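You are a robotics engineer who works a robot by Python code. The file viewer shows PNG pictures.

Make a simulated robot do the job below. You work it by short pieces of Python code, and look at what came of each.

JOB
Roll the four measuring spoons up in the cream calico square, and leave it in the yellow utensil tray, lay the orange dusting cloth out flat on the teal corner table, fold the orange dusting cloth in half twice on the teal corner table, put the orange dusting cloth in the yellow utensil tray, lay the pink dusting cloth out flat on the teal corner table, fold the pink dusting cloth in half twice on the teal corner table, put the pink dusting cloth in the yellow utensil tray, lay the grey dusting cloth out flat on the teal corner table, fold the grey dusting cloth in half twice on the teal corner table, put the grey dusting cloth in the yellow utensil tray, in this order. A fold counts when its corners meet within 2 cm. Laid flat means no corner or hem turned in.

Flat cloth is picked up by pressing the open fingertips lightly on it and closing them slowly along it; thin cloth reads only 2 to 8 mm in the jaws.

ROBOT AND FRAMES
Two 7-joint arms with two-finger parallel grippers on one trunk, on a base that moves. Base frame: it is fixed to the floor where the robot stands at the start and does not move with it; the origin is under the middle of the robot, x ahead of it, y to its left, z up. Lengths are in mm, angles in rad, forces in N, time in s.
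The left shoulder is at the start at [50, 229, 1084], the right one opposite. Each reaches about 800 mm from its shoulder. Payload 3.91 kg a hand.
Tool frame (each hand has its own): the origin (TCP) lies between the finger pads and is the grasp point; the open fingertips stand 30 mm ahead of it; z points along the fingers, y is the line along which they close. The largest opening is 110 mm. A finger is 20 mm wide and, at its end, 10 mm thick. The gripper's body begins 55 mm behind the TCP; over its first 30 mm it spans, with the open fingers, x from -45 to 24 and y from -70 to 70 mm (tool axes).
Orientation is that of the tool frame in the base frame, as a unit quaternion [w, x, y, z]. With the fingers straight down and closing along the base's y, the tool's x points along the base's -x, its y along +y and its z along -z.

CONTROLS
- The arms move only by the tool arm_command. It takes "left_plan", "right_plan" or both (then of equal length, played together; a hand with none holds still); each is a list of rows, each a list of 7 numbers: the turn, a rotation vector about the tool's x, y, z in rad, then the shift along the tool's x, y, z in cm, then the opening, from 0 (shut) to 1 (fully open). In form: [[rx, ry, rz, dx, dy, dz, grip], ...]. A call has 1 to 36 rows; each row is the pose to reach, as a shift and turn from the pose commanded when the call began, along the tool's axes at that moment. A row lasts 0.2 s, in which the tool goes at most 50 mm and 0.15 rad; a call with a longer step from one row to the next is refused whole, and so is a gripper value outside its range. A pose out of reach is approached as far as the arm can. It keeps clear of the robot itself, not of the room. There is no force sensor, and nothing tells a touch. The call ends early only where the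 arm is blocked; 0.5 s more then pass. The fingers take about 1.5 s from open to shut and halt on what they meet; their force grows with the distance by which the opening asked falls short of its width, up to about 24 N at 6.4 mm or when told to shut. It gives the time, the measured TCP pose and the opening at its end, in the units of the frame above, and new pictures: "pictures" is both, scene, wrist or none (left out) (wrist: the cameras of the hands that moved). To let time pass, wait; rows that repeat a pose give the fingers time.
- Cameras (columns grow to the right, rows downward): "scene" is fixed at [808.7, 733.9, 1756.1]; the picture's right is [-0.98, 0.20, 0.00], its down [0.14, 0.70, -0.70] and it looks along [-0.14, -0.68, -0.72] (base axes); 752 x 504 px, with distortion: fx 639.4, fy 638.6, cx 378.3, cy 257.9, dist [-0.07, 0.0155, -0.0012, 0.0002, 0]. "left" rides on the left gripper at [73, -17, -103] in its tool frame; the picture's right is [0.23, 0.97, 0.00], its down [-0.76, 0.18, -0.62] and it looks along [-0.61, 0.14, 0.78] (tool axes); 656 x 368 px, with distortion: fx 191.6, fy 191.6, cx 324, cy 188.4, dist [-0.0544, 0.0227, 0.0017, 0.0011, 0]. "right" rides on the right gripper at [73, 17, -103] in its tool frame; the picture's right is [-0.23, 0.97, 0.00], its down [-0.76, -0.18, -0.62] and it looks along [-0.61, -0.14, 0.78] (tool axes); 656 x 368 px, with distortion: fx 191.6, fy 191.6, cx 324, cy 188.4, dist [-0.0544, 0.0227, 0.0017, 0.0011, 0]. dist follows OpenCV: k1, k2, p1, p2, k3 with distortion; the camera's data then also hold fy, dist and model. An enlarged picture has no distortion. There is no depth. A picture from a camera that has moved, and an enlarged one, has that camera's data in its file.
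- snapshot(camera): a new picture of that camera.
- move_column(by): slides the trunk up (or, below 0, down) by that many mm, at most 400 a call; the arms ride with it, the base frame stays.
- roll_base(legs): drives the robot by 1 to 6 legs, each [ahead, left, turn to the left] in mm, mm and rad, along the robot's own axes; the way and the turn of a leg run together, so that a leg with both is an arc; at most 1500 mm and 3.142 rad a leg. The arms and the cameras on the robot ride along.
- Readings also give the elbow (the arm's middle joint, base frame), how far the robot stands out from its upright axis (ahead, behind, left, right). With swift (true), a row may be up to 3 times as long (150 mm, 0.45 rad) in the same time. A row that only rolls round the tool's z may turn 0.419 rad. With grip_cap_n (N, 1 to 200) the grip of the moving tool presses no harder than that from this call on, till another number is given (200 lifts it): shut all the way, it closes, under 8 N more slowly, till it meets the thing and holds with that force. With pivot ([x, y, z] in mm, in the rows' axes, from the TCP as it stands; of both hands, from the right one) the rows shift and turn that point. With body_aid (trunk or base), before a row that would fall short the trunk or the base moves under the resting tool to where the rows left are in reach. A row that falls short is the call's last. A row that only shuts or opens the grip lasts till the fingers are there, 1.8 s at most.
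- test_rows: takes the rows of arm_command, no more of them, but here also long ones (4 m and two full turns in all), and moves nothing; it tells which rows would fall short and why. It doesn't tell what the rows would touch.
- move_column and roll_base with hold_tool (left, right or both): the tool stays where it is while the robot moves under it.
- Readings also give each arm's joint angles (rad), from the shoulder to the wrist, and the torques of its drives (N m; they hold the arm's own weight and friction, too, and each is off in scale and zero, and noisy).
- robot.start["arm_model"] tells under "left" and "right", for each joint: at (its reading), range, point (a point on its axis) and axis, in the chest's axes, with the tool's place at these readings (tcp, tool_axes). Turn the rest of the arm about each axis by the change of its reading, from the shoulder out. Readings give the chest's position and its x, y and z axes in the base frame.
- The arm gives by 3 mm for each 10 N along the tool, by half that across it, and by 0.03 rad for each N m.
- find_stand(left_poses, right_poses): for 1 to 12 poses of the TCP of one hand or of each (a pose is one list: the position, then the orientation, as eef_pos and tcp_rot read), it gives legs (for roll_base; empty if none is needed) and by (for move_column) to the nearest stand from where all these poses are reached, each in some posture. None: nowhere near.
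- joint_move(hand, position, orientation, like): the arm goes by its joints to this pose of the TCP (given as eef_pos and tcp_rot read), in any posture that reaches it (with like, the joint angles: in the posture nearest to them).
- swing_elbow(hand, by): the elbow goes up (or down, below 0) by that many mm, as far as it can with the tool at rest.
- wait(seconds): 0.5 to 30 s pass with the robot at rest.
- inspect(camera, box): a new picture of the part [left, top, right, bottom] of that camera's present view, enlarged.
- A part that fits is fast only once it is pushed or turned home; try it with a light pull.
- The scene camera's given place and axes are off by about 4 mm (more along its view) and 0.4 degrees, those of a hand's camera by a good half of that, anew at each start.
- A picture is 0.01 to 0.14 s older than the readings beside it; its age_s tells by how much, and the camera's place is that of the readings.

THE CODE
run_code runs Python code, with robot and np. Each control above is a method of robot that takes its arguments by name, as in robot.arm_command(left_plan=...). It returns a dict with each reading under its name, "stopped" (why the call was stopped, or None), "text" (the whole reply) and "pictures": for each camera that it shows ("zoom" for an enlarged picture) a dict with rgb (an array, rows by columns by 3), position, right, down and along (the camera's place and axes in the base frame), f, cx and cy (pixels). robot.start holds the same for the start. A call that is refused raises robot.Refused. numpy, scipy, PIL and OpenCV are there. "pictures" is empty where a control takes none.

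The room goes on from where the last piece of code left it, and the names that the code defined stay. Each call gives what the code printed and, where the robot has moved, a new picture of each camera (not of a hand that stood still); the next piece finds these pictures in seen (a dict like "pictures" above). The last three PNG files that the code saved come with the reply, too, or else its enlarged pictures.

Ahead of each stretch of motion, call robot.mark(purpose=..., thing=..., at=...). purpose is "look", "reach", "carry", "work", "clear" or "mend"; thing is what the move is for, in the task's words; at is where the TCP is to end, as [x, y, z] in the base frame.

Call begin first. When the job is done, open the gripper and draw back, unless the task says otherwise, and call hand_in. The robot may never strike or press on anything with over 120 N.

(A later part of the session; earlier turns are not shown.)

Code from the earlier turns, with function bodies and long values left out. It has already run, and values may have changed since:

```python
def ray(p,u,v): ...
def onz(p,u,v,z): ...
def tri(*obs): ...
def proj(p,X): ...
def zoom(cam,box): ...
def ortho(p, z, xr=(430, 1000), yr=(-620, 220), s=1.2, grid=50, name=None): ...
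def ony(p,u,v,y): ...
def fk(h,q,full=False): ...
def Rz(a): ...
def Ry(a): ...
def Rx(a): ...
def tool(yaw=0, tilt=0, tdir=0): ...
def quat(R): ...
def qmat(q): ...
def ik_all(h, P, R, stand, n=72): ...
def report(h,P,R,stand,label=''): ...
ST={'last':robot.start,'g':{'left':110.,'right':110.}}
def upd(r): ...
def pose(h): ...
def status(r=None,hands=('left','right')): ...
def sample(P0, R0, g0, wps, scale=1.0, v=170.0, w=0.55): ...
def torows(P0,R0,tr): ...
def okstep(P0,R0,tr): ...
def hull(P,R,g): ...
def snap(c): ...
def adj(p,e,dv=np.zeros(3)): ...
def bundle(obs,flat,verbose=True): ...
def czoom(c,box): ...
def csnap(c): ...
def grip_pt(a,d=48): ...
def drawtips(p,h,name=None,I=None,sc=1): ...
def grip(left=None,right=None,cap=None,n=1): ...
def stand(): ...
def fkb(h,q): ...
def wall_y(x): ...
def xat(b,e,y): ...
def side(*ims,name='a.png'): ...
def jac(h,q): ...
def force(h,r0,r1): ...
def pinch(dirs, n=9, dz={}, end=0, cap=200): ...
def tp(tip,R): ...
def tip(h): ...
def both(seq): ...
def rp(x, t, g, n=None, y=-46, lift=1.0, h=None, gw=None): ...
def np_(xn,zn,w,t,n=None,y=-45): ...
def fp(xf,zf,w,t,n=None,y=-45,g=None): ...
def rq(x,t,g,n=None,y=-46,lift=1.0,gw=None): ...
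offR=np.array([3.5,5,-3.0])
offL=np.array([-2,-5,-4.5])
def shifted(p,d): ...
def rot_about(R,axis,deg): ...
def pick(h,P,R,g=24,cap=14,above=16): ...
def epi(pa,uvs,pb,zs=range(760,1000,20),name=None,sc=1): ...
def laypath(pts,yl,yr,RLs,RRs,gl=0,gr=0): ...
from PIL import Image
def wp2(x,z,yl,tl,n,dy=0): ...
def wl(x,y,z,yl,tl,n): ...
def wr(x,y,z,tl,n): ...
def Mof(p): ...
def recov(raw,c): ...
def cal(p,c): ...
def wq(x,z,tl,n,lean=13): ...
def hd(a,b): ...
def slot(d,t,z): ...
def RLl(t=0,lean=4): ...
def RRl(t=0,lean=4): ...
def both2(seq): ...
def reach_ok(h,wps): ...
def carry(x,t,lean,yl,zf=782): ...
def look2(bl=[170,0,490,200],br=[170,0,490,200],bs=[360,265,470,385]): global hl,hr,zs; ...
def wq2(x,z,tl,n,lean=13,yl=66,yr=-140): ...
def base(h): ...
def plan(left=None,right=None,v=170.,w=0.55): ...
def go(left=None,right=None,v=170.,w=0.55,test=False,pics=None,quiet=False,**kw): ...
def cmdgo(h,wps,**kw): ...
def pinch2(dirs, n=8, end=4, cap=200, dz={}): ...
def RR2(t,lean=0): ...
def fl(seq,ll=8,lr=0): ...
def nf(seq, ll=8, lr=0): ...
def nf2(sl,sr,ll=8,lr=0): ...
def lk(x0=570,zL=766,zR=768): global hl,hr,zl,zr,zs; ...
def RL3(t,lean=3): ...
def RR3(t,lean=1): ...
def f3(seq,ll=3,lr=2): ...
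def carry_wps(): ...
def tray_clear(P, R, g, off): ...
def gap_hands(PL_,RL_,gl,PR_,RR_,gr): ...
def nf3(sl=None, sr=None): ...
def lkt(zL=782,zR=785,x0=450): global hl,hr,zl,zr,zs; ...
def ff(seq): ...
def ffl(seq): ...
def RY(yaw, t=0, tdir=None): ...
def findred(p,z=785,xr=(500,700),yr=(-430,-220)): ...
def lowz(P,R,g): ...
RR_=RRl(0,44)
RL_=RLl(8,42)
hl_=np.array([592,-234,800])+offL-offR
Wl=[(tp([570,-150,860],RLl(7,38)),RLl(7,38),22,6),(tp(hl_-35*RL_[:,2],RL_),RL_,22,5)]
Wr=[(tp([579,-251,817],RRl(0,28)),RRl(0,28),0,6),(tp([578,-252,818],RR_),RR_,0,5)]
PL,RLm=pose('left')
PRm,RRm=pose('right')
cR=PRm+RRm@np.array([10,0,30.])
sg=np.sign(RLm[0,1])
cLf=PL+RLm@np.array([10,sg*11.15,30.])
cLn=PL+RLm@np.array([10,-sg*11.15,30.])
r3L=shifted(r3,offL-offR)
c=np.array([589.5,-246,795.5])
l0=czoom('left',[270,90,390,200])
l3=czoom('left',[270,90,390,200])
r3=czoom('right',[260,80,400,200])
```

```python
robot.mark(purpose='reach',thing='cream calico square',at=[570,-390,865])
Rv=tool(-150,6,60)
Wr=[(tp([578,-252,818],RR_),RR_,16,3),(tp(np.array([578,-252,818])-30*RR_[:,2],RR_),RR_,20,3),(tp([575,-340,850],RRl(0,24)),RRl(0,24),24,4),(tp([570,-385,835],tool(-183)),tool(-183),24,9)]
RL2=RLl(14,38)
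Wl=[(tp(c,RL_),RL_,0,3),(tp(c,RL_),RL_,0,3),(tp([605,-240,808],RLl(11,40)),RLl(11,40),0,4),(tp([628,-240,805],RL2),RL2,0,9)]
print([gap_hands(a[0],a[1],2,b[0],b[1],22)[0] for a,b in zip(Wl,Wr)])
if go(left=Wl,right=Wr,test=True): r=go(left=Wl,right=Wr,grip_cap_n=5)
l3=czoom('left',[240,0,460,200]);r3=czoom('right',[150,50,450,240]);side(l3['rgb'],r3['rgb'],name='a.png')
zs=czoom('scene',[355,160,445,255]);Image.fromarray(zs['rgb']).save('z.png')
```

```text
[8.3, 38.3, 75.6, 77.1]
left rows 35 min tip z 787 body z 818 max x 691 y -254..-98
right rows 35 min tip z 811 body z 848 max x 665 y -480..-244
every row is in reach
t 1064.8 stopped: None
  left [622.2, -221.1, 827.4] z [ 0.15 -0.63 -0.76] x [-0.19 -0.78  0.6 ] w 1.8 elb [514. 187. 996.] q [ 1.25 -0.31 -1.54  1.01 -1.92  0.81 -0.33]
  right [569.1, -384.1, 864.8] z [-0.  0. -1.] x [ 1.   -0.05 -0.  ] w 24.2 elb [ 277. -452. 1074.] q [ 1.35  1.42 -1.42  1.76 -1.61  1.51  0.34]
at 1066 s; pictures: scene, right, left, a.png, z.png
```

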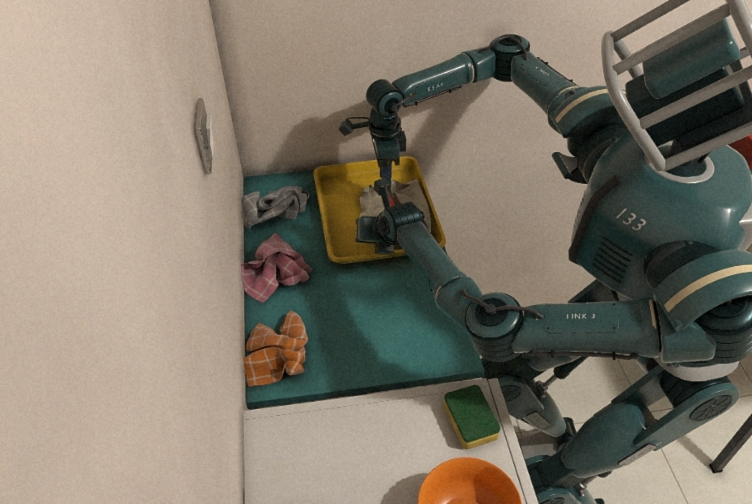

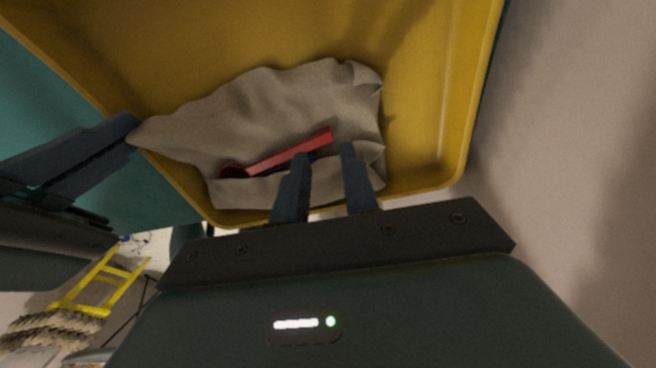

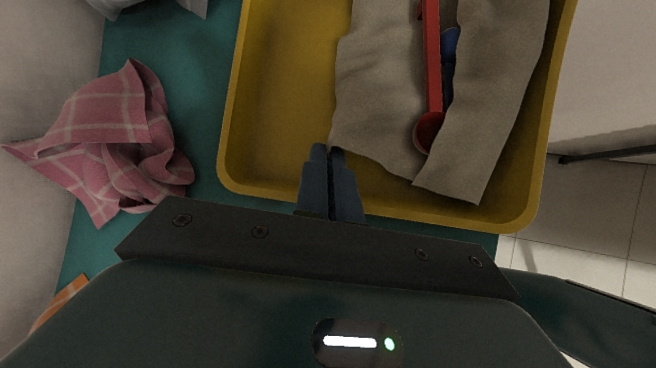

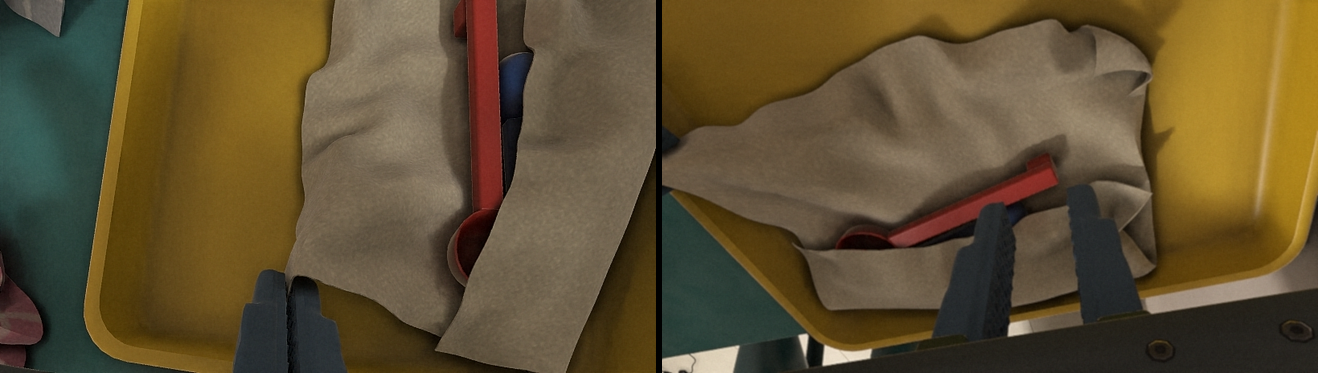

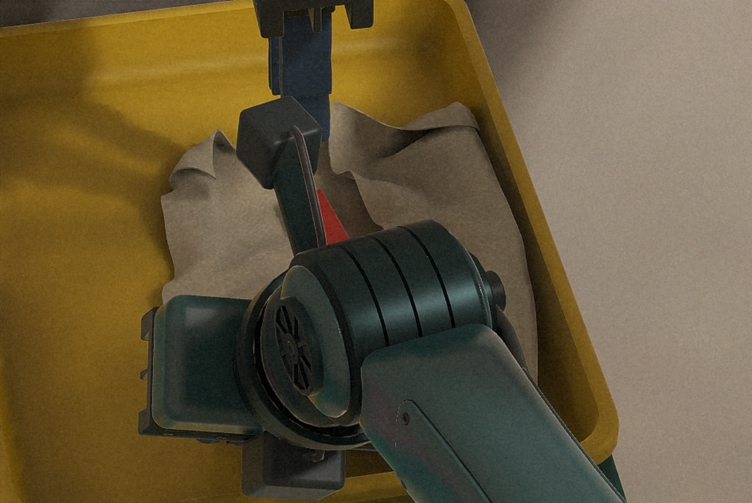

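```python
hr=csnap('right');hl=csnap('left')
A=ortho(hr,781,(450,660),(-480,-200),3,grid=10);B=ortho(shifted(hl,offR-offL),781,(450,660),(-400,-200),3,grid=10);side(A,B,name='a.png')
l4=czoom('left',[380,0,520,170]);r4=czoom('right',[205,105,405,215]);side(l4['rgb'],r4['rgb'],name='b.png')
t0=ST['last']['time'] if 'time' in ST['last'] else None
r=robot.wait(seconds=2)
l5=czoom('left',[380,0,520,170]);r5=czoom('right',[205,105,405,215]);side(l5['rgb'],r5['rgb'],name='z.png')
```

```text
at 1073 s; pictures: scene, a.png, b.png, z.png
```

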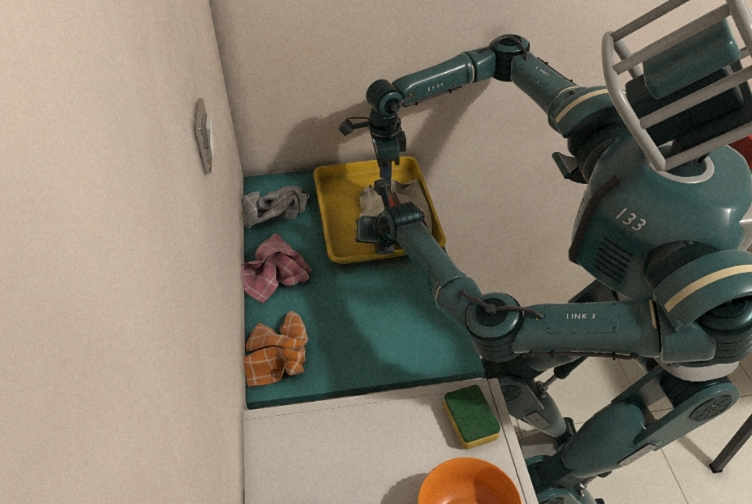

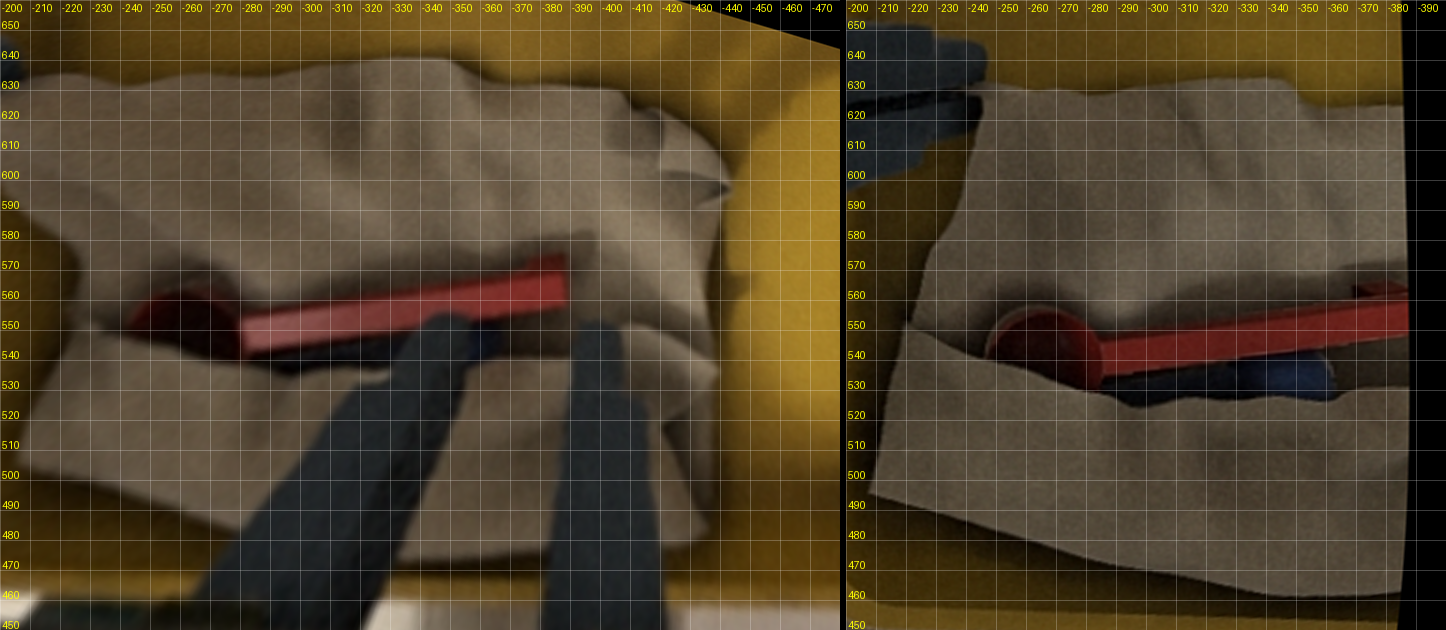

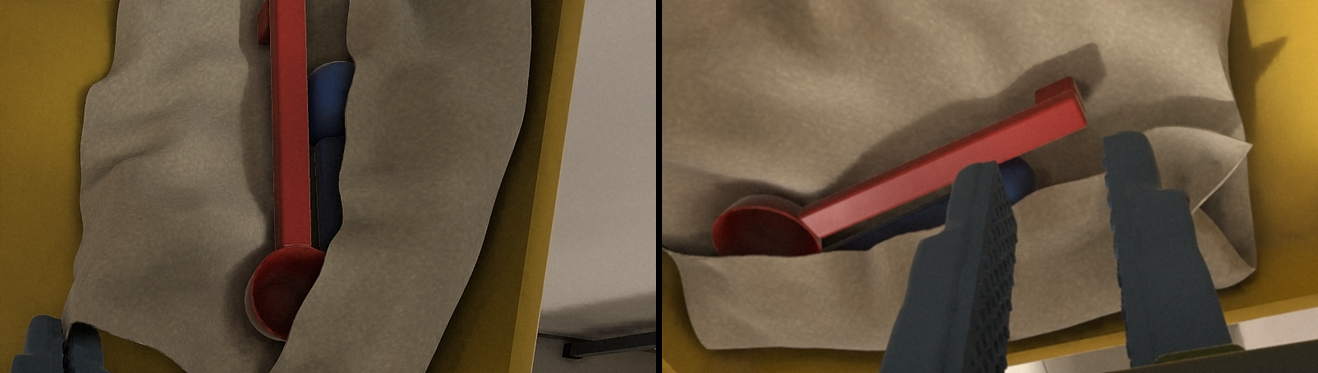

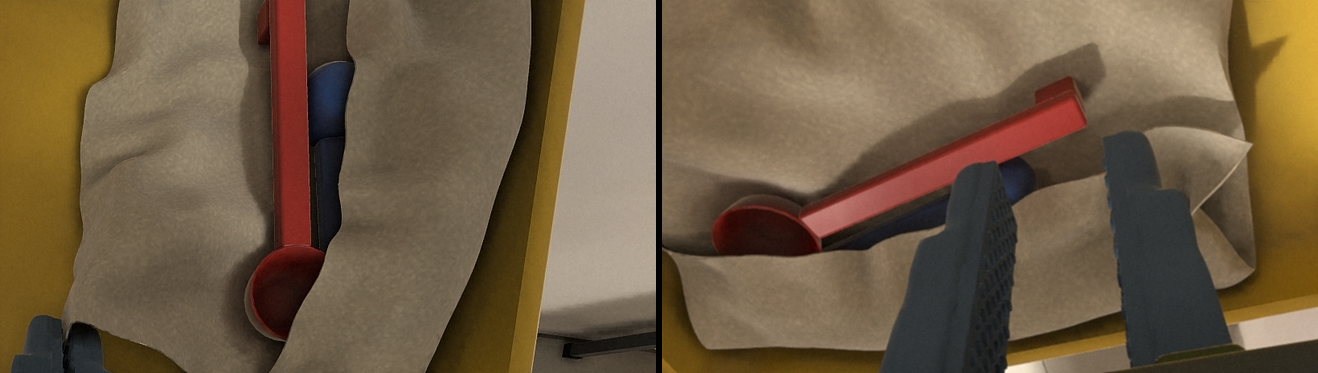

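```python
r4=czoom('right',[300,120,400,200]);s4=czoom('scene',[390,172,432,212]);side(r4['rgb'],s4['rgb'],name='a.png')
l4=czoom('left',[410,0,520,70]);Image.fromarray(l4['rgb']).save('b.png')
s4S=shifted(s4,offR)
side(ortho(s4S,786,(460,600),(-460,-340),4,grid=10),ortho(r4,786,(460,600),(-460,-340),4,grid=10),name='z.png')
```

```text
at 1073 s; pictures: a.png, b.png, z.png
```

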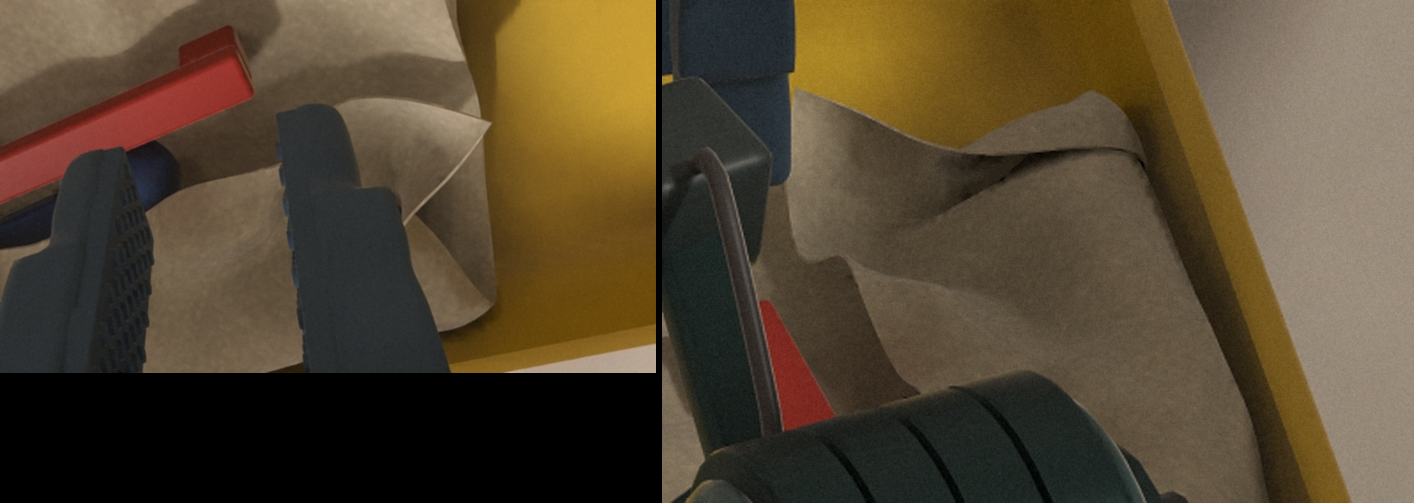

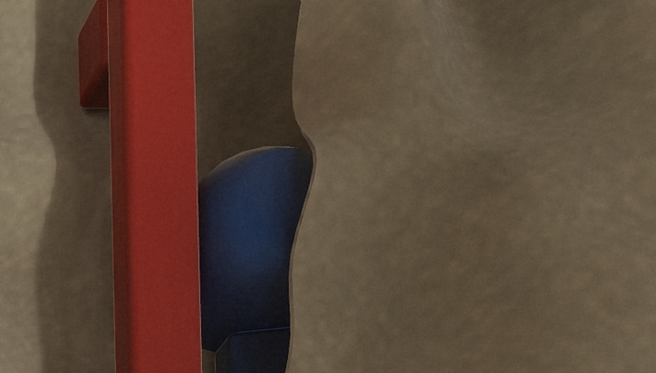

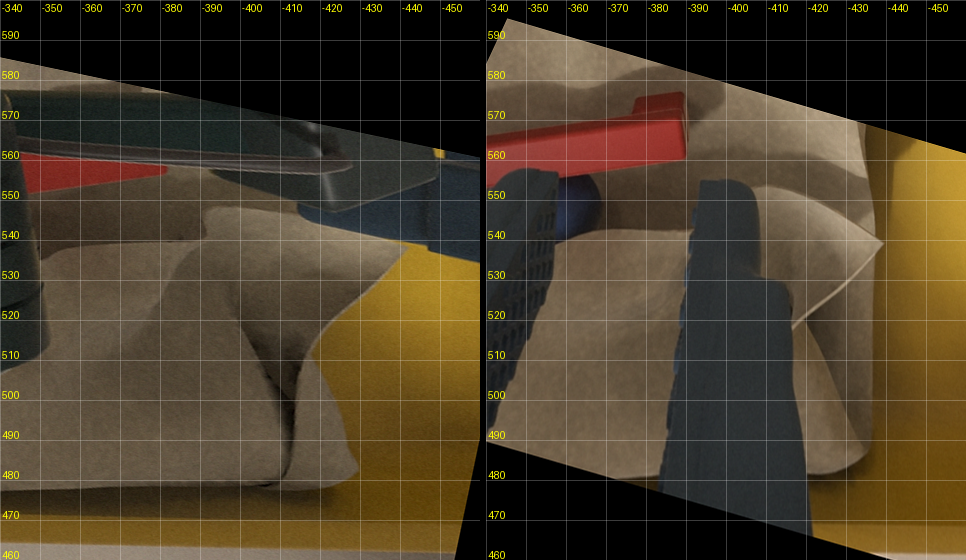

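```python
Rg=tool(-183,6,87);cg=np.array([533.5,-383,782.8])
robot.mark(purpose='reach',thing='cream calico square',at=list(np.round(tp(cg,Rg))))
r=go(right=[(tp(cg+[6,0,26],Rg),Rg,34,3),(tp(cg+[0,0,10],Rg),Rg,34,2),(tp(cg,Rg),Rg,34,2)],quiet=True,grip_cap_n=200)
z0=czoom('right',[260,100,400,200]);print(pose('right')[0]-tp(cg,Rg))
r=pinch2({'right':np.array([0,0.0,0])},n=5,end=6,cap=200)
r=grip(right=0,cap=5)
zr=czoom('right',[260,100,400,200]);side(z0['rgb'],zr['rgb'],name='a.png')
l4=czoom('left',[380,0,520,170]);Image.fromarray(l4['rgb']).save('b.png')
```

```text
[-0.53588209  0.73155632 -0.53565686]
t 1077.1 stopped: None
  right [532.3, -385.3, 812.1] z [ 0.    0.1  -0.99] x [ 1.   -0.05 -0.  ] w 6.9 elb [ 245. -456. 1076.] q [ 1.22  1.52 -1.48  1.8  -1.54  1.3   0.27]
widths 1.8 0.0 None
at 1078 s; pictures: scene, right, a.png, b.png
```

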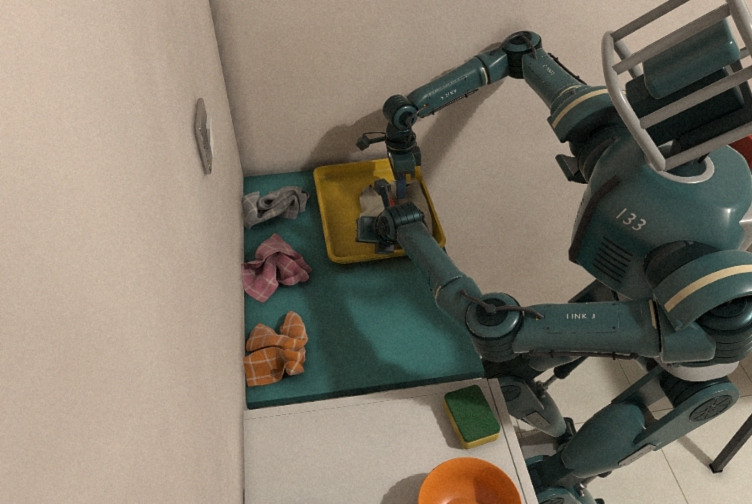

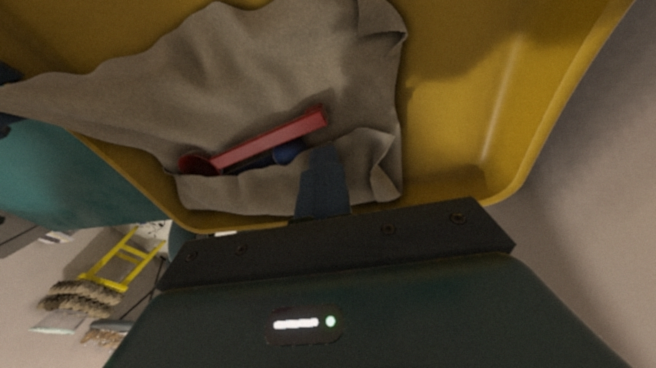

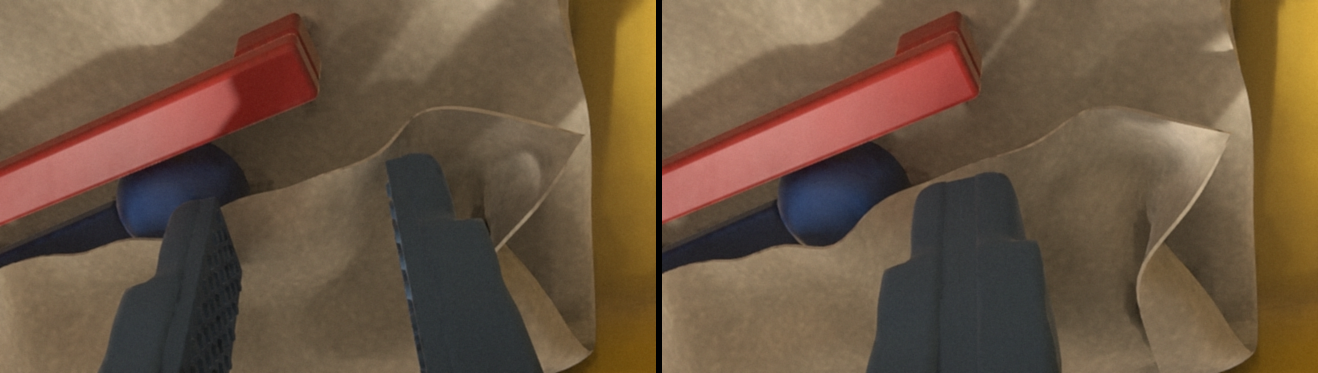

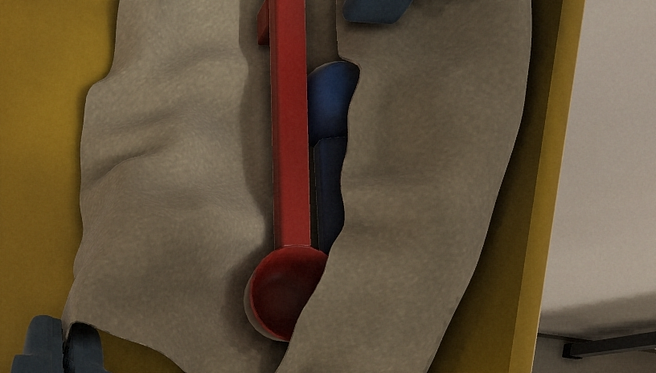

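```python
Rg=tool(-183,7,87);cg=np.array([532,-431,781.])
robot.mark(purpose='mend',thing='cream calico square',at=list(np.round(tp(cg,Rg))))
P0=base('right')[0]
Wr=[(P0+[0,-4,18],Rg,8,2),(tp(cg+[0,0,26],Rg),Rg,32,4),(tp(cg,Rg),Rg,32,3)]
if go(right=Wr,test=True): r=go(right=Wr,quiet=True,grip_cap_n=200)
z0=czoom('right',[260,100,400,200]);s4=czoom('scene',[385,165,432,212]);side(z0['rgb'],s4['rgb'],name='a.png')
```

```text
right rows 9 min tip z 778 body z 857 max x 627 y -521..-322
every row is in reach
at 1080 s; pictures: scene, right, a.png
```

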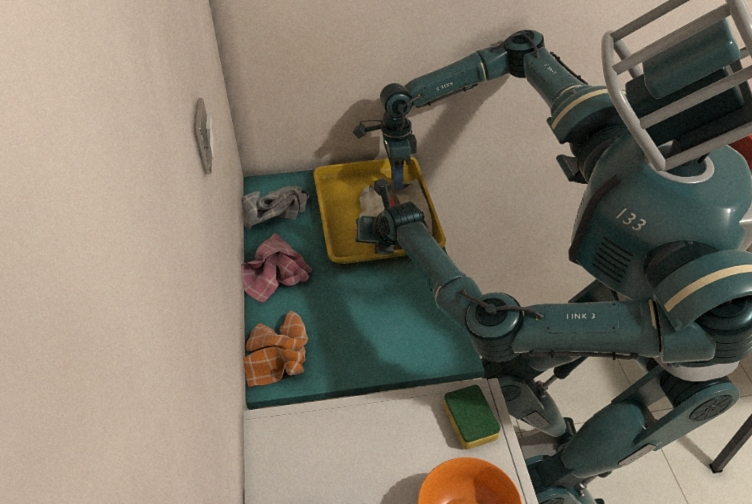

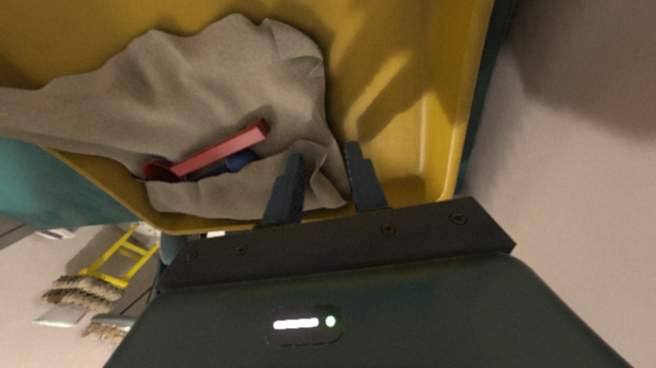

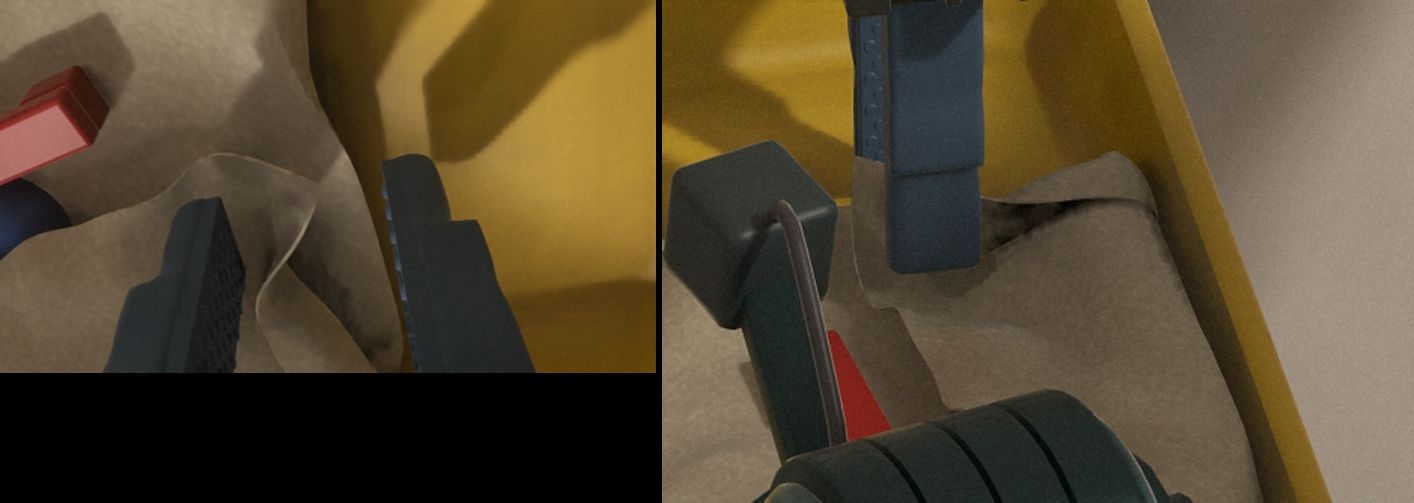

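```python
r=pinch2({'right':np.array([0.17,0.15,0])},n=5,end=5,cap=200,dz={'right':0.5})
r=grip(right=0,cap=5)
if r['right_width']>1:
    robot.mark(purpose='work',thing='cream calico square',at=[570,-440,850])
    Rk=tool(-183,3,0)
    r=go(right=[(tp([536,-432,805],Rk),Rk,0,2),(tp([542,-440,838],Rk),Rk,0,3),(tp([570,-442,826],Rk),Rk,0,3)])
l3=czoom('left',[300,0,540,210]);r3=czoom('right',[130,50,430,240]);side(l3['rgb'],r3['rgb'],name='a.png')
zs=czoom('scene',[355,150,445,255]);Image.fromarray(zs['rgb']).save('z.png')
```

```text
t 1082.1 stopped: None
  right [535.8, -429.2, 810.5] z [ 0.01  0.12 -0.99] x [ 1.   -0.05  0.  ] w 5.5 elb [ 244. -456. 1076.] q [ 1.19  1.53 -1.45  1.65 -1.48  1.3   0.1 ]
widths 1.8 1.8 None
t 1085.1 stopped: None
  right [567.7, -441.3, 855.7] z [ 0.05  0.   -1.  ] x [ 1.   -0.05  0.05] w 1.8 elb [ 260. -454. 1074.] q [ 1.25  1.48 -1.35  1.63 -1.61  1.43  0.16]
at 1085 s; pictures: scene, right, a.png, z.png
```

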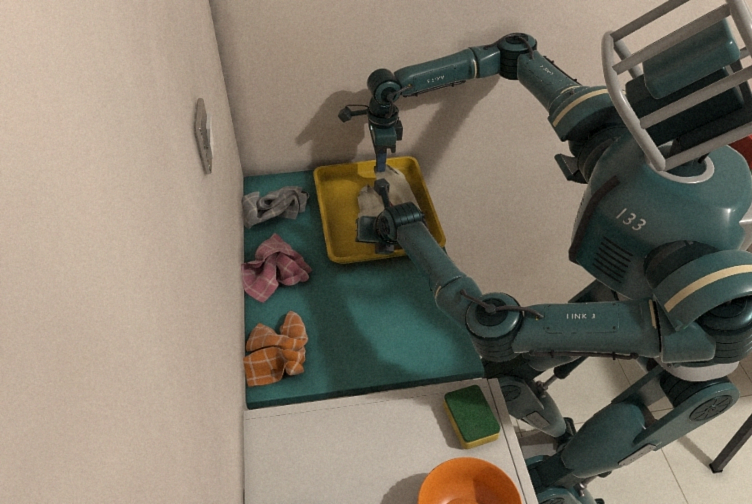

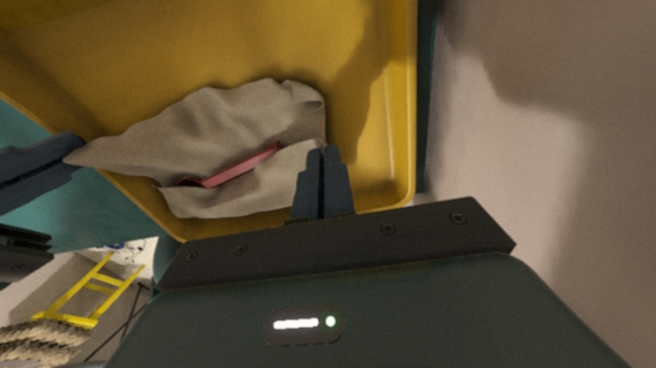

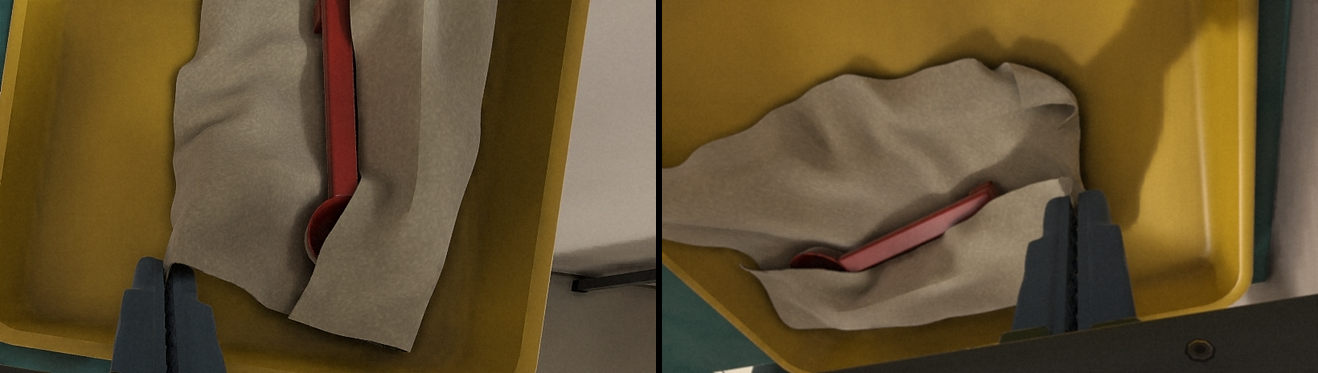

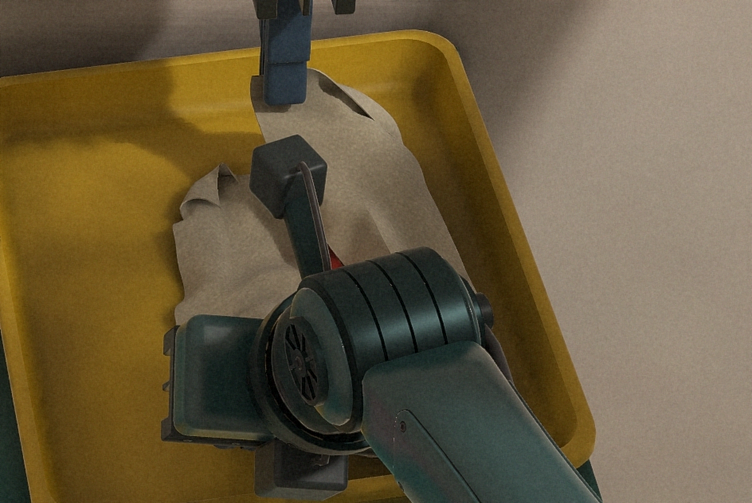

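```python
l4=czoom('left',[395,0,495,130]);r4=czoom('right',[170,130,300,210]);side(l4['rgb'],r4['rgb'],name='a.png')
hr=csnap('right');hl=csnap('left')
A=ortho(hr,783,(450,660),(-480,-200),3,grid=10);B=ortho(shifted(hl,offR-offL),783,(450,660),(-400,-200),3,grid=10);side(A,B,name='b.png')
```

```text
at 1085 s; pictures: a.png, b.png
```

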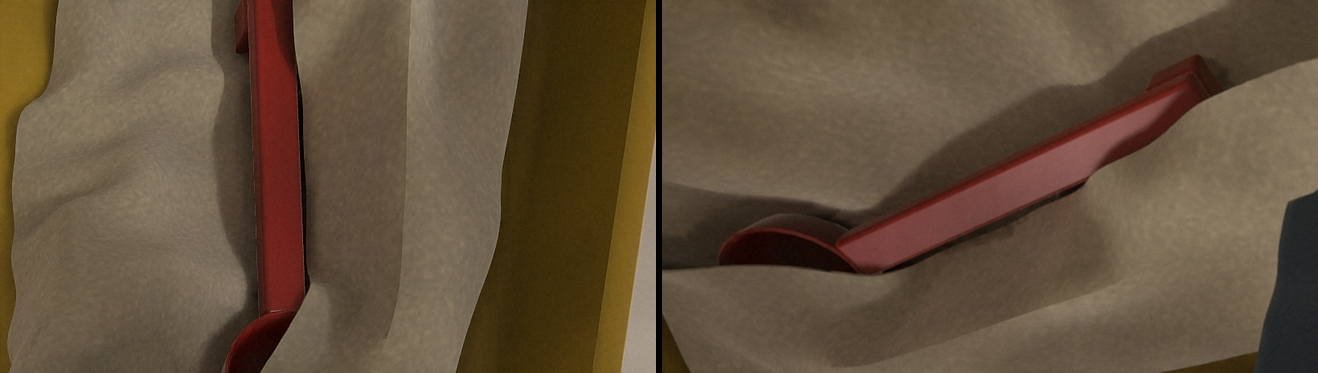

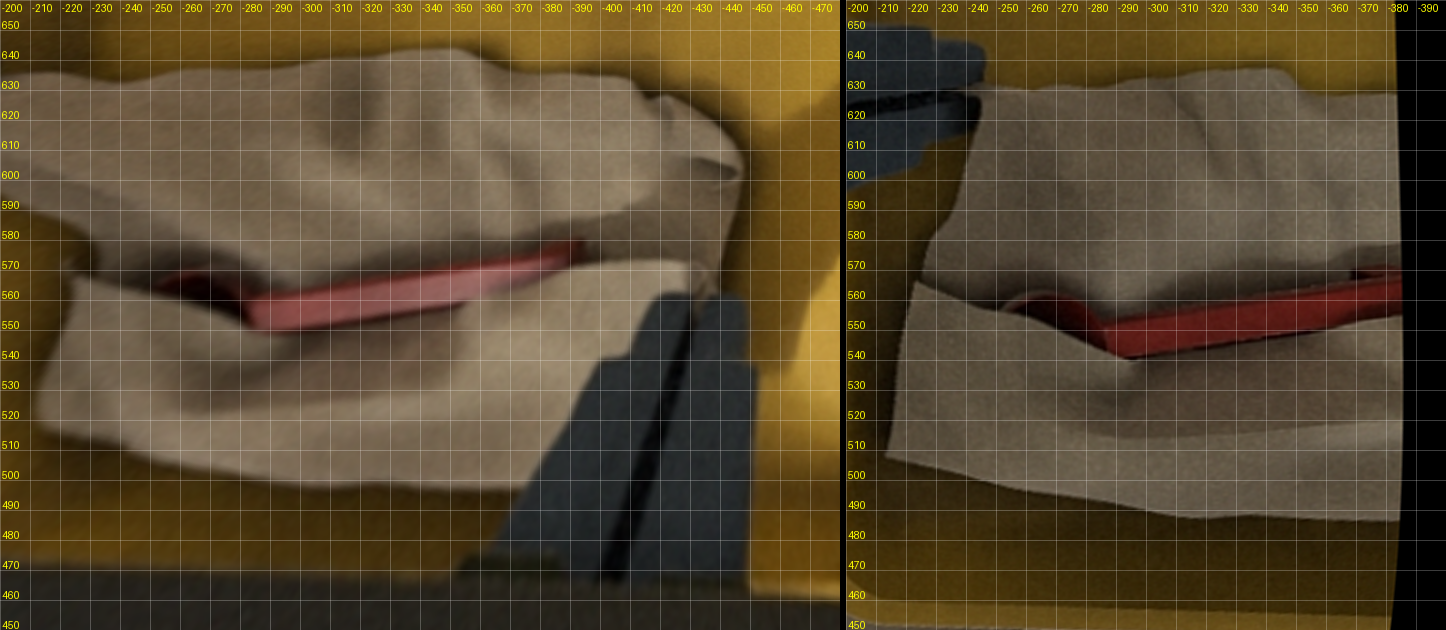

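```python
robot.mark(purpose='work',thing='cream calico square',at=[584,-438,816])
Wr=[(tp([581,-440,808],Rk),Rk,0,2),(tp([585,-438,787],Rk),Rk,0,2),(tp([585,-439,787],Rk),Rk,18,3),(tp([582,-440,815],Rk),Rk,22,2)]
r=go(right=Wr,quiet=True,grip_cap_n=200)
z0=czoom('right',[200,60,440,230])
robot.mark(purpose='reach',thing='cream calico square',at=[522,-335,858])
Rn=RRl(0,12)
Wr=[(tp([550,-390,835],tool(-140,6,87)),tool(-140,6,87),24,4),(tp([522,-330,826],Rn),Rn,26,5)]
print([gap_hands(*pose('left'),2,w[0],w[1],26)[0] for w in Wr])
if go(right=Wr,test=True): r=go(right=Wr)
l3=czoom('left',[340,0,560,210]);r3=czoom('right',[220,50,440,230]);side(l3['rgb'],r3['rgb'],name='a.png')
zs=czoom('scene',[365,165,445,255]);side(z0['rgb'],zs['rgb'],name='z.png')
```

```text
[97.8, 35.2]
right rows 15 min tip z 816 body z 899 max x 665 y -508..-263
every row is in reach
t 1091.7 stopped: None
  right [521.4, -335.1, 855.0] z [ 0.01  0.21 -0.98] x [0.05 0.98 0.21] w 26.2 elb [ 233. -456. 1082.] q [ 1.14  1.57 -1.29  1.95 -1.42  1.36 -1.21]
at 1092 s; pictures: scene, right, a.png, z.png
```

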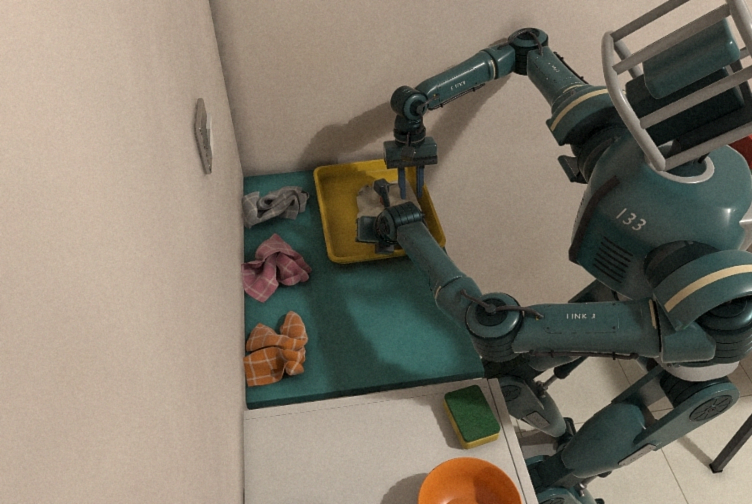

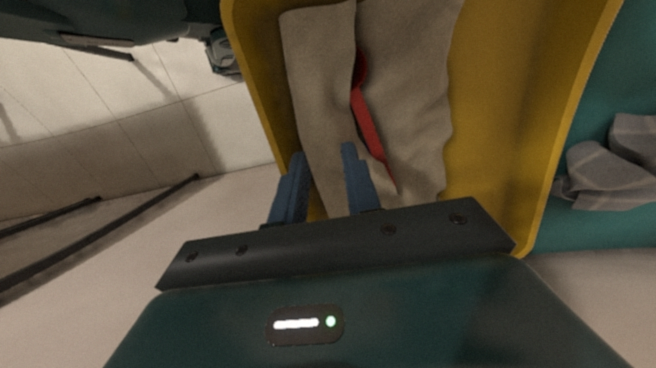

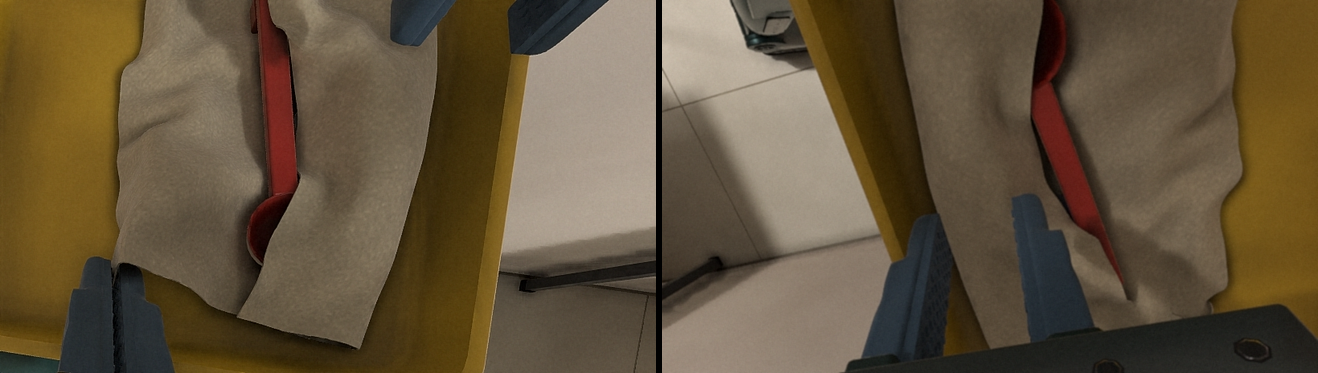

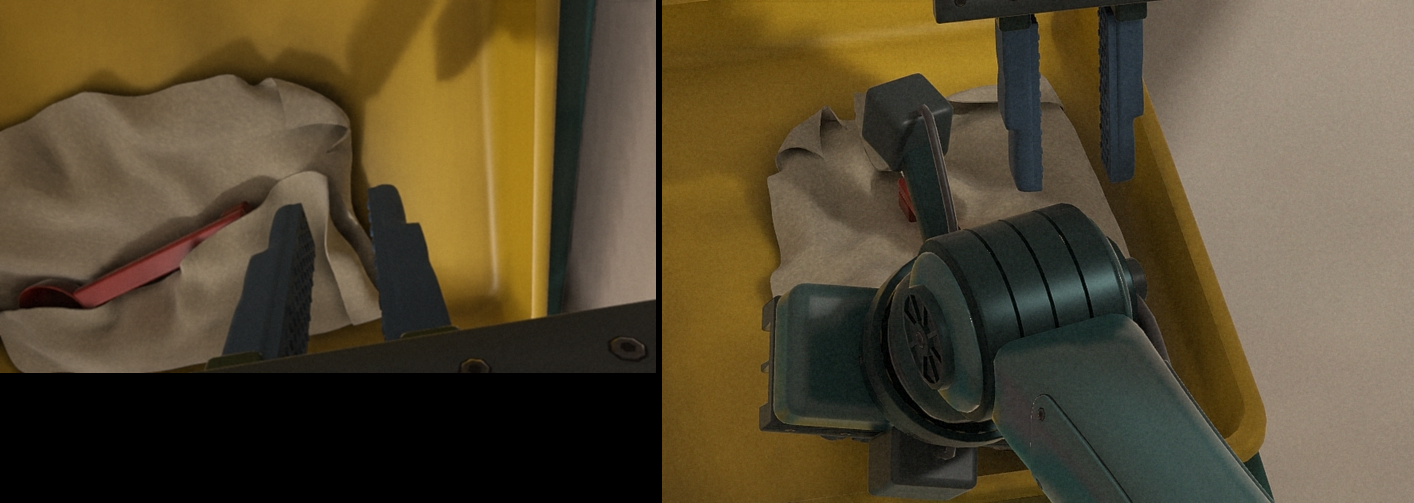

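```python
hr=csnap('right');hl=shifted(csnap('left'),offR-offL);zsS=shifted(zs,offR)
A=ortho(hr,783,(470,600),(-400,-240),3.2,grid=10);B=ortho(hl,783,(470,600),(-400,-240),3.2,grid=10);side(A,B,name='a.png')
print('cams',np.round(hr['position']),np.round(hl['position']))
l4=czoom('left',[395,0,510,130]);r4=czoom('right',[290,60,400,190]);side(l4['rgb'],r4['rgb'],name='b.png')
```

```text
cams [ 540. -285.  972.] [ 614. -204.  952.]
at 1092 s; pictures: a.png, b.png
```

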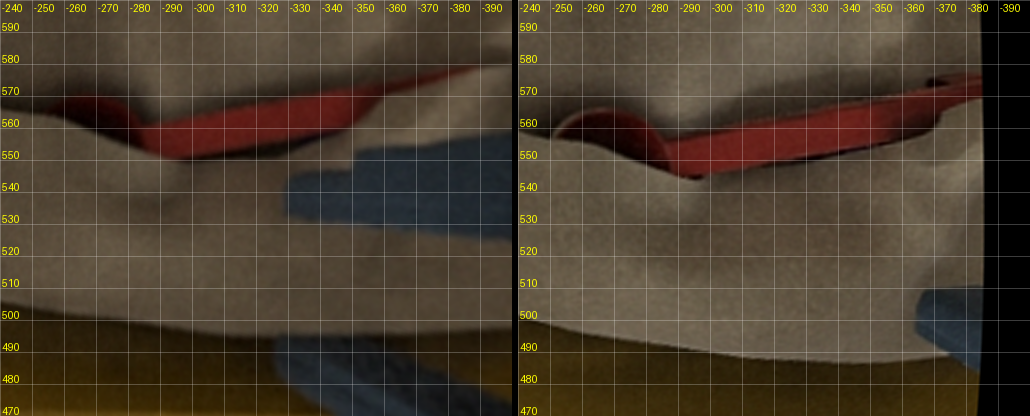

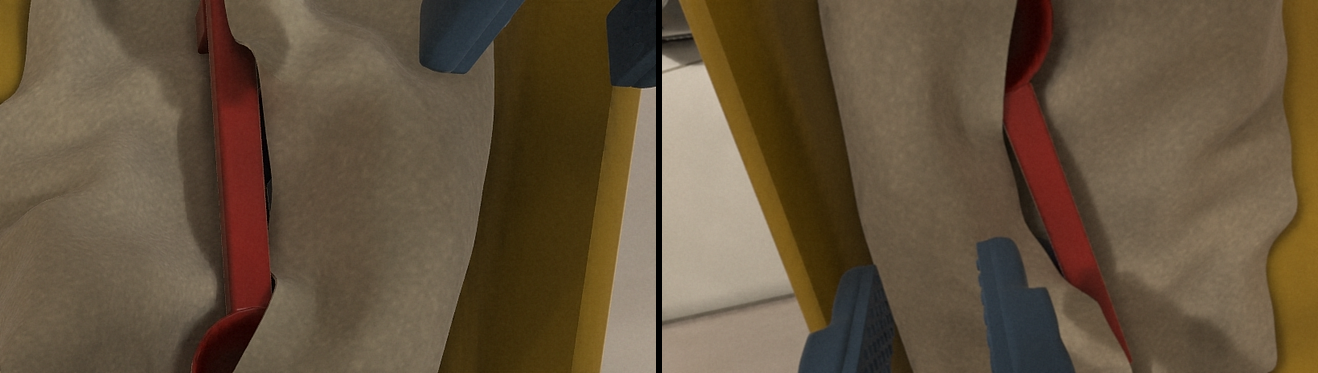

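```python
robot.mark(purpose='mend',thing='cream calico square',at=[585,-420,845])
Rg=tool(-183,4,87)
Wr=[(tp([555,-385,832],tool(-140,6,87)),tool(-140,6,87),26,4),(tp([578,-420,818],Rg),Rg,28,4)]
r=go(right=Wr)
r4=czoom('right',[270,100,390,200]);s4=czoom('scene',[370,168,412,208]);side(r4['rgb'],s4['rgb'],name='a.png')
l4=czoom('left',[360,0,480,70]);Image.fromarray(l4['rgb']).save('b.png')
side(ortho(shifted(s4,offR),785,(520,650),(-470,-360),4,grid=10),ortho(csnap('right'),785,(520,650),(-470,-360),4,grid=10),name='z.png')
```

```text
t 1094.9 stopped: None
  right [577.1, -420.9, 847.2] z [ 0.    0.07 -1.  ] x [ 1.   -0.05 -0.  ] w 27.1 elb [ 278. -451. 1068.] q [ 1.24  1.41 -1.35  1.58 -1.55  1.46  0.17]
at 1095 s; pictures: scene, right, a.png, b.png, z.png
```

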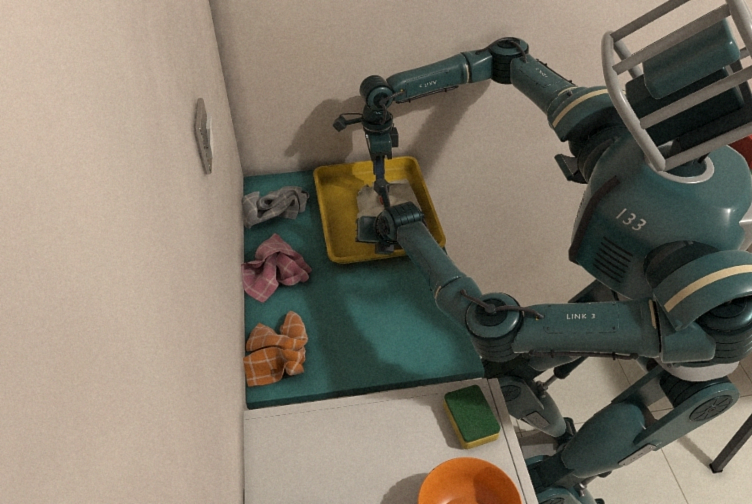

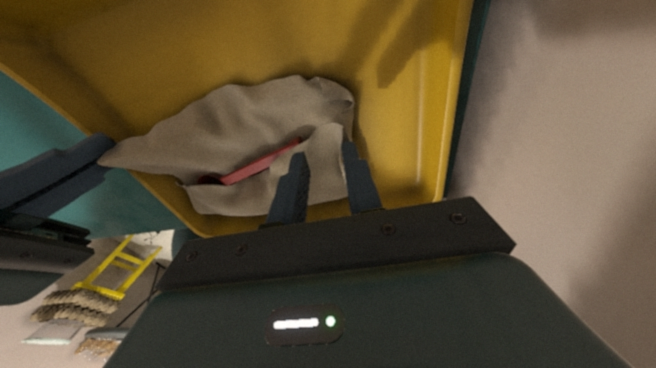

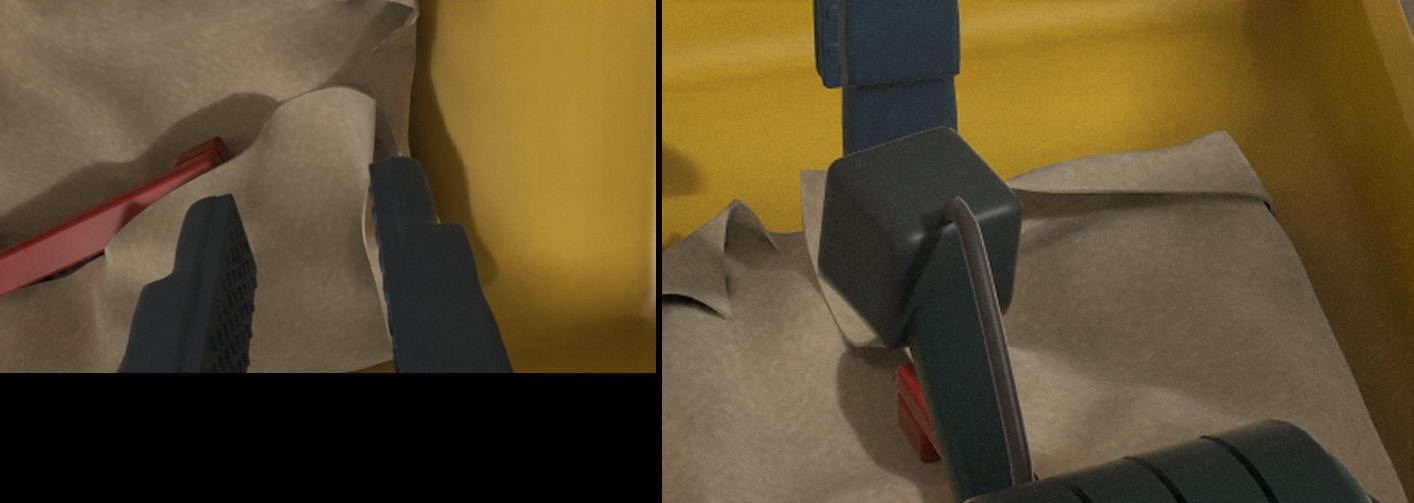

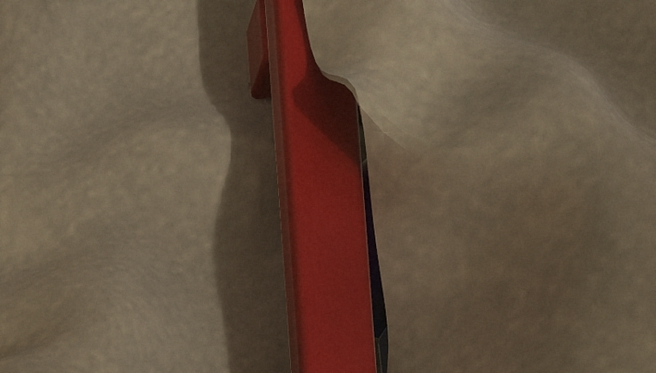

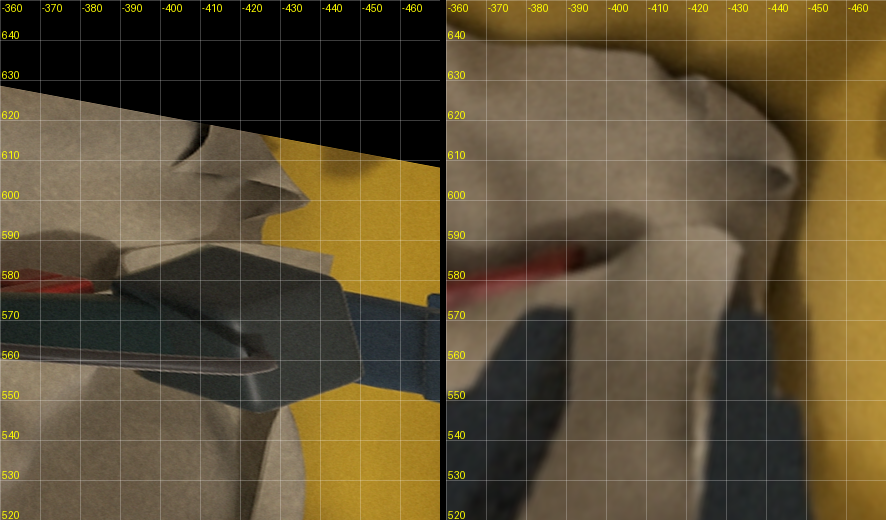

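```python
Rg=tool(-183,7,87);cg=np.array([582,-429,783.5])
r=go(right=[(tp(cg+[0,0,14],Rg),Rg,30,2),(tp(cg,Rg),Rg,30,2)],quiet=True,grip_cap_n=200)
r=pinch2({'right':np.array([0.0,0.1,0])},n=4,end=5,cap=200)
r=grip(right=0,cap=5)
if r['right_width']>1:
    robot.mark(purpose='work',thing='cream calico square',at=[525,-425,888])
    Rk=tool(-183,3,0)
    r=go(right=[(tp([574,-430,810],Rk),Rk,0,2),(tp([550,-432,842],Rk),Rk,0,3),(tp([522,-428,858],Rk),Rk,0,3)])
l3=czoom('left',[340,0,560,210]);r3=czoom('right',[130,50,430,240]);side(l3['rgb'],r3['rgb'],name='a.png')
zs=czoom('scene',[365,145,455,255]);Image.fromarray(zs['rgb']).save('z.png')
```

```text
t 1097.9 stopped: None
  right [581.4, -429.8, 812.5] z [ 0.01  0.12 -0.99] x [ 1.   -0.05 -0.  ] w 4.4 elb [ 286. -449. 1059.] q [ 1.18  1.38 -1.37  1.48 -1.5   1.37  0.09]
widths 1.8 1.8 None
t 1100.9 stopped: None
  right [520.1, -427.5, 887.5] z [ 0.05 -0.   -1.  ] x [ 1.   -0.05  0.05] w 1.8 elb [ 212. -456. 1091.] q [ 1.24  1.64 -1.29  1.84 -1.57  1.48  0.22]
at 1102 s; pictures: scene, right, a.png, z.png
```

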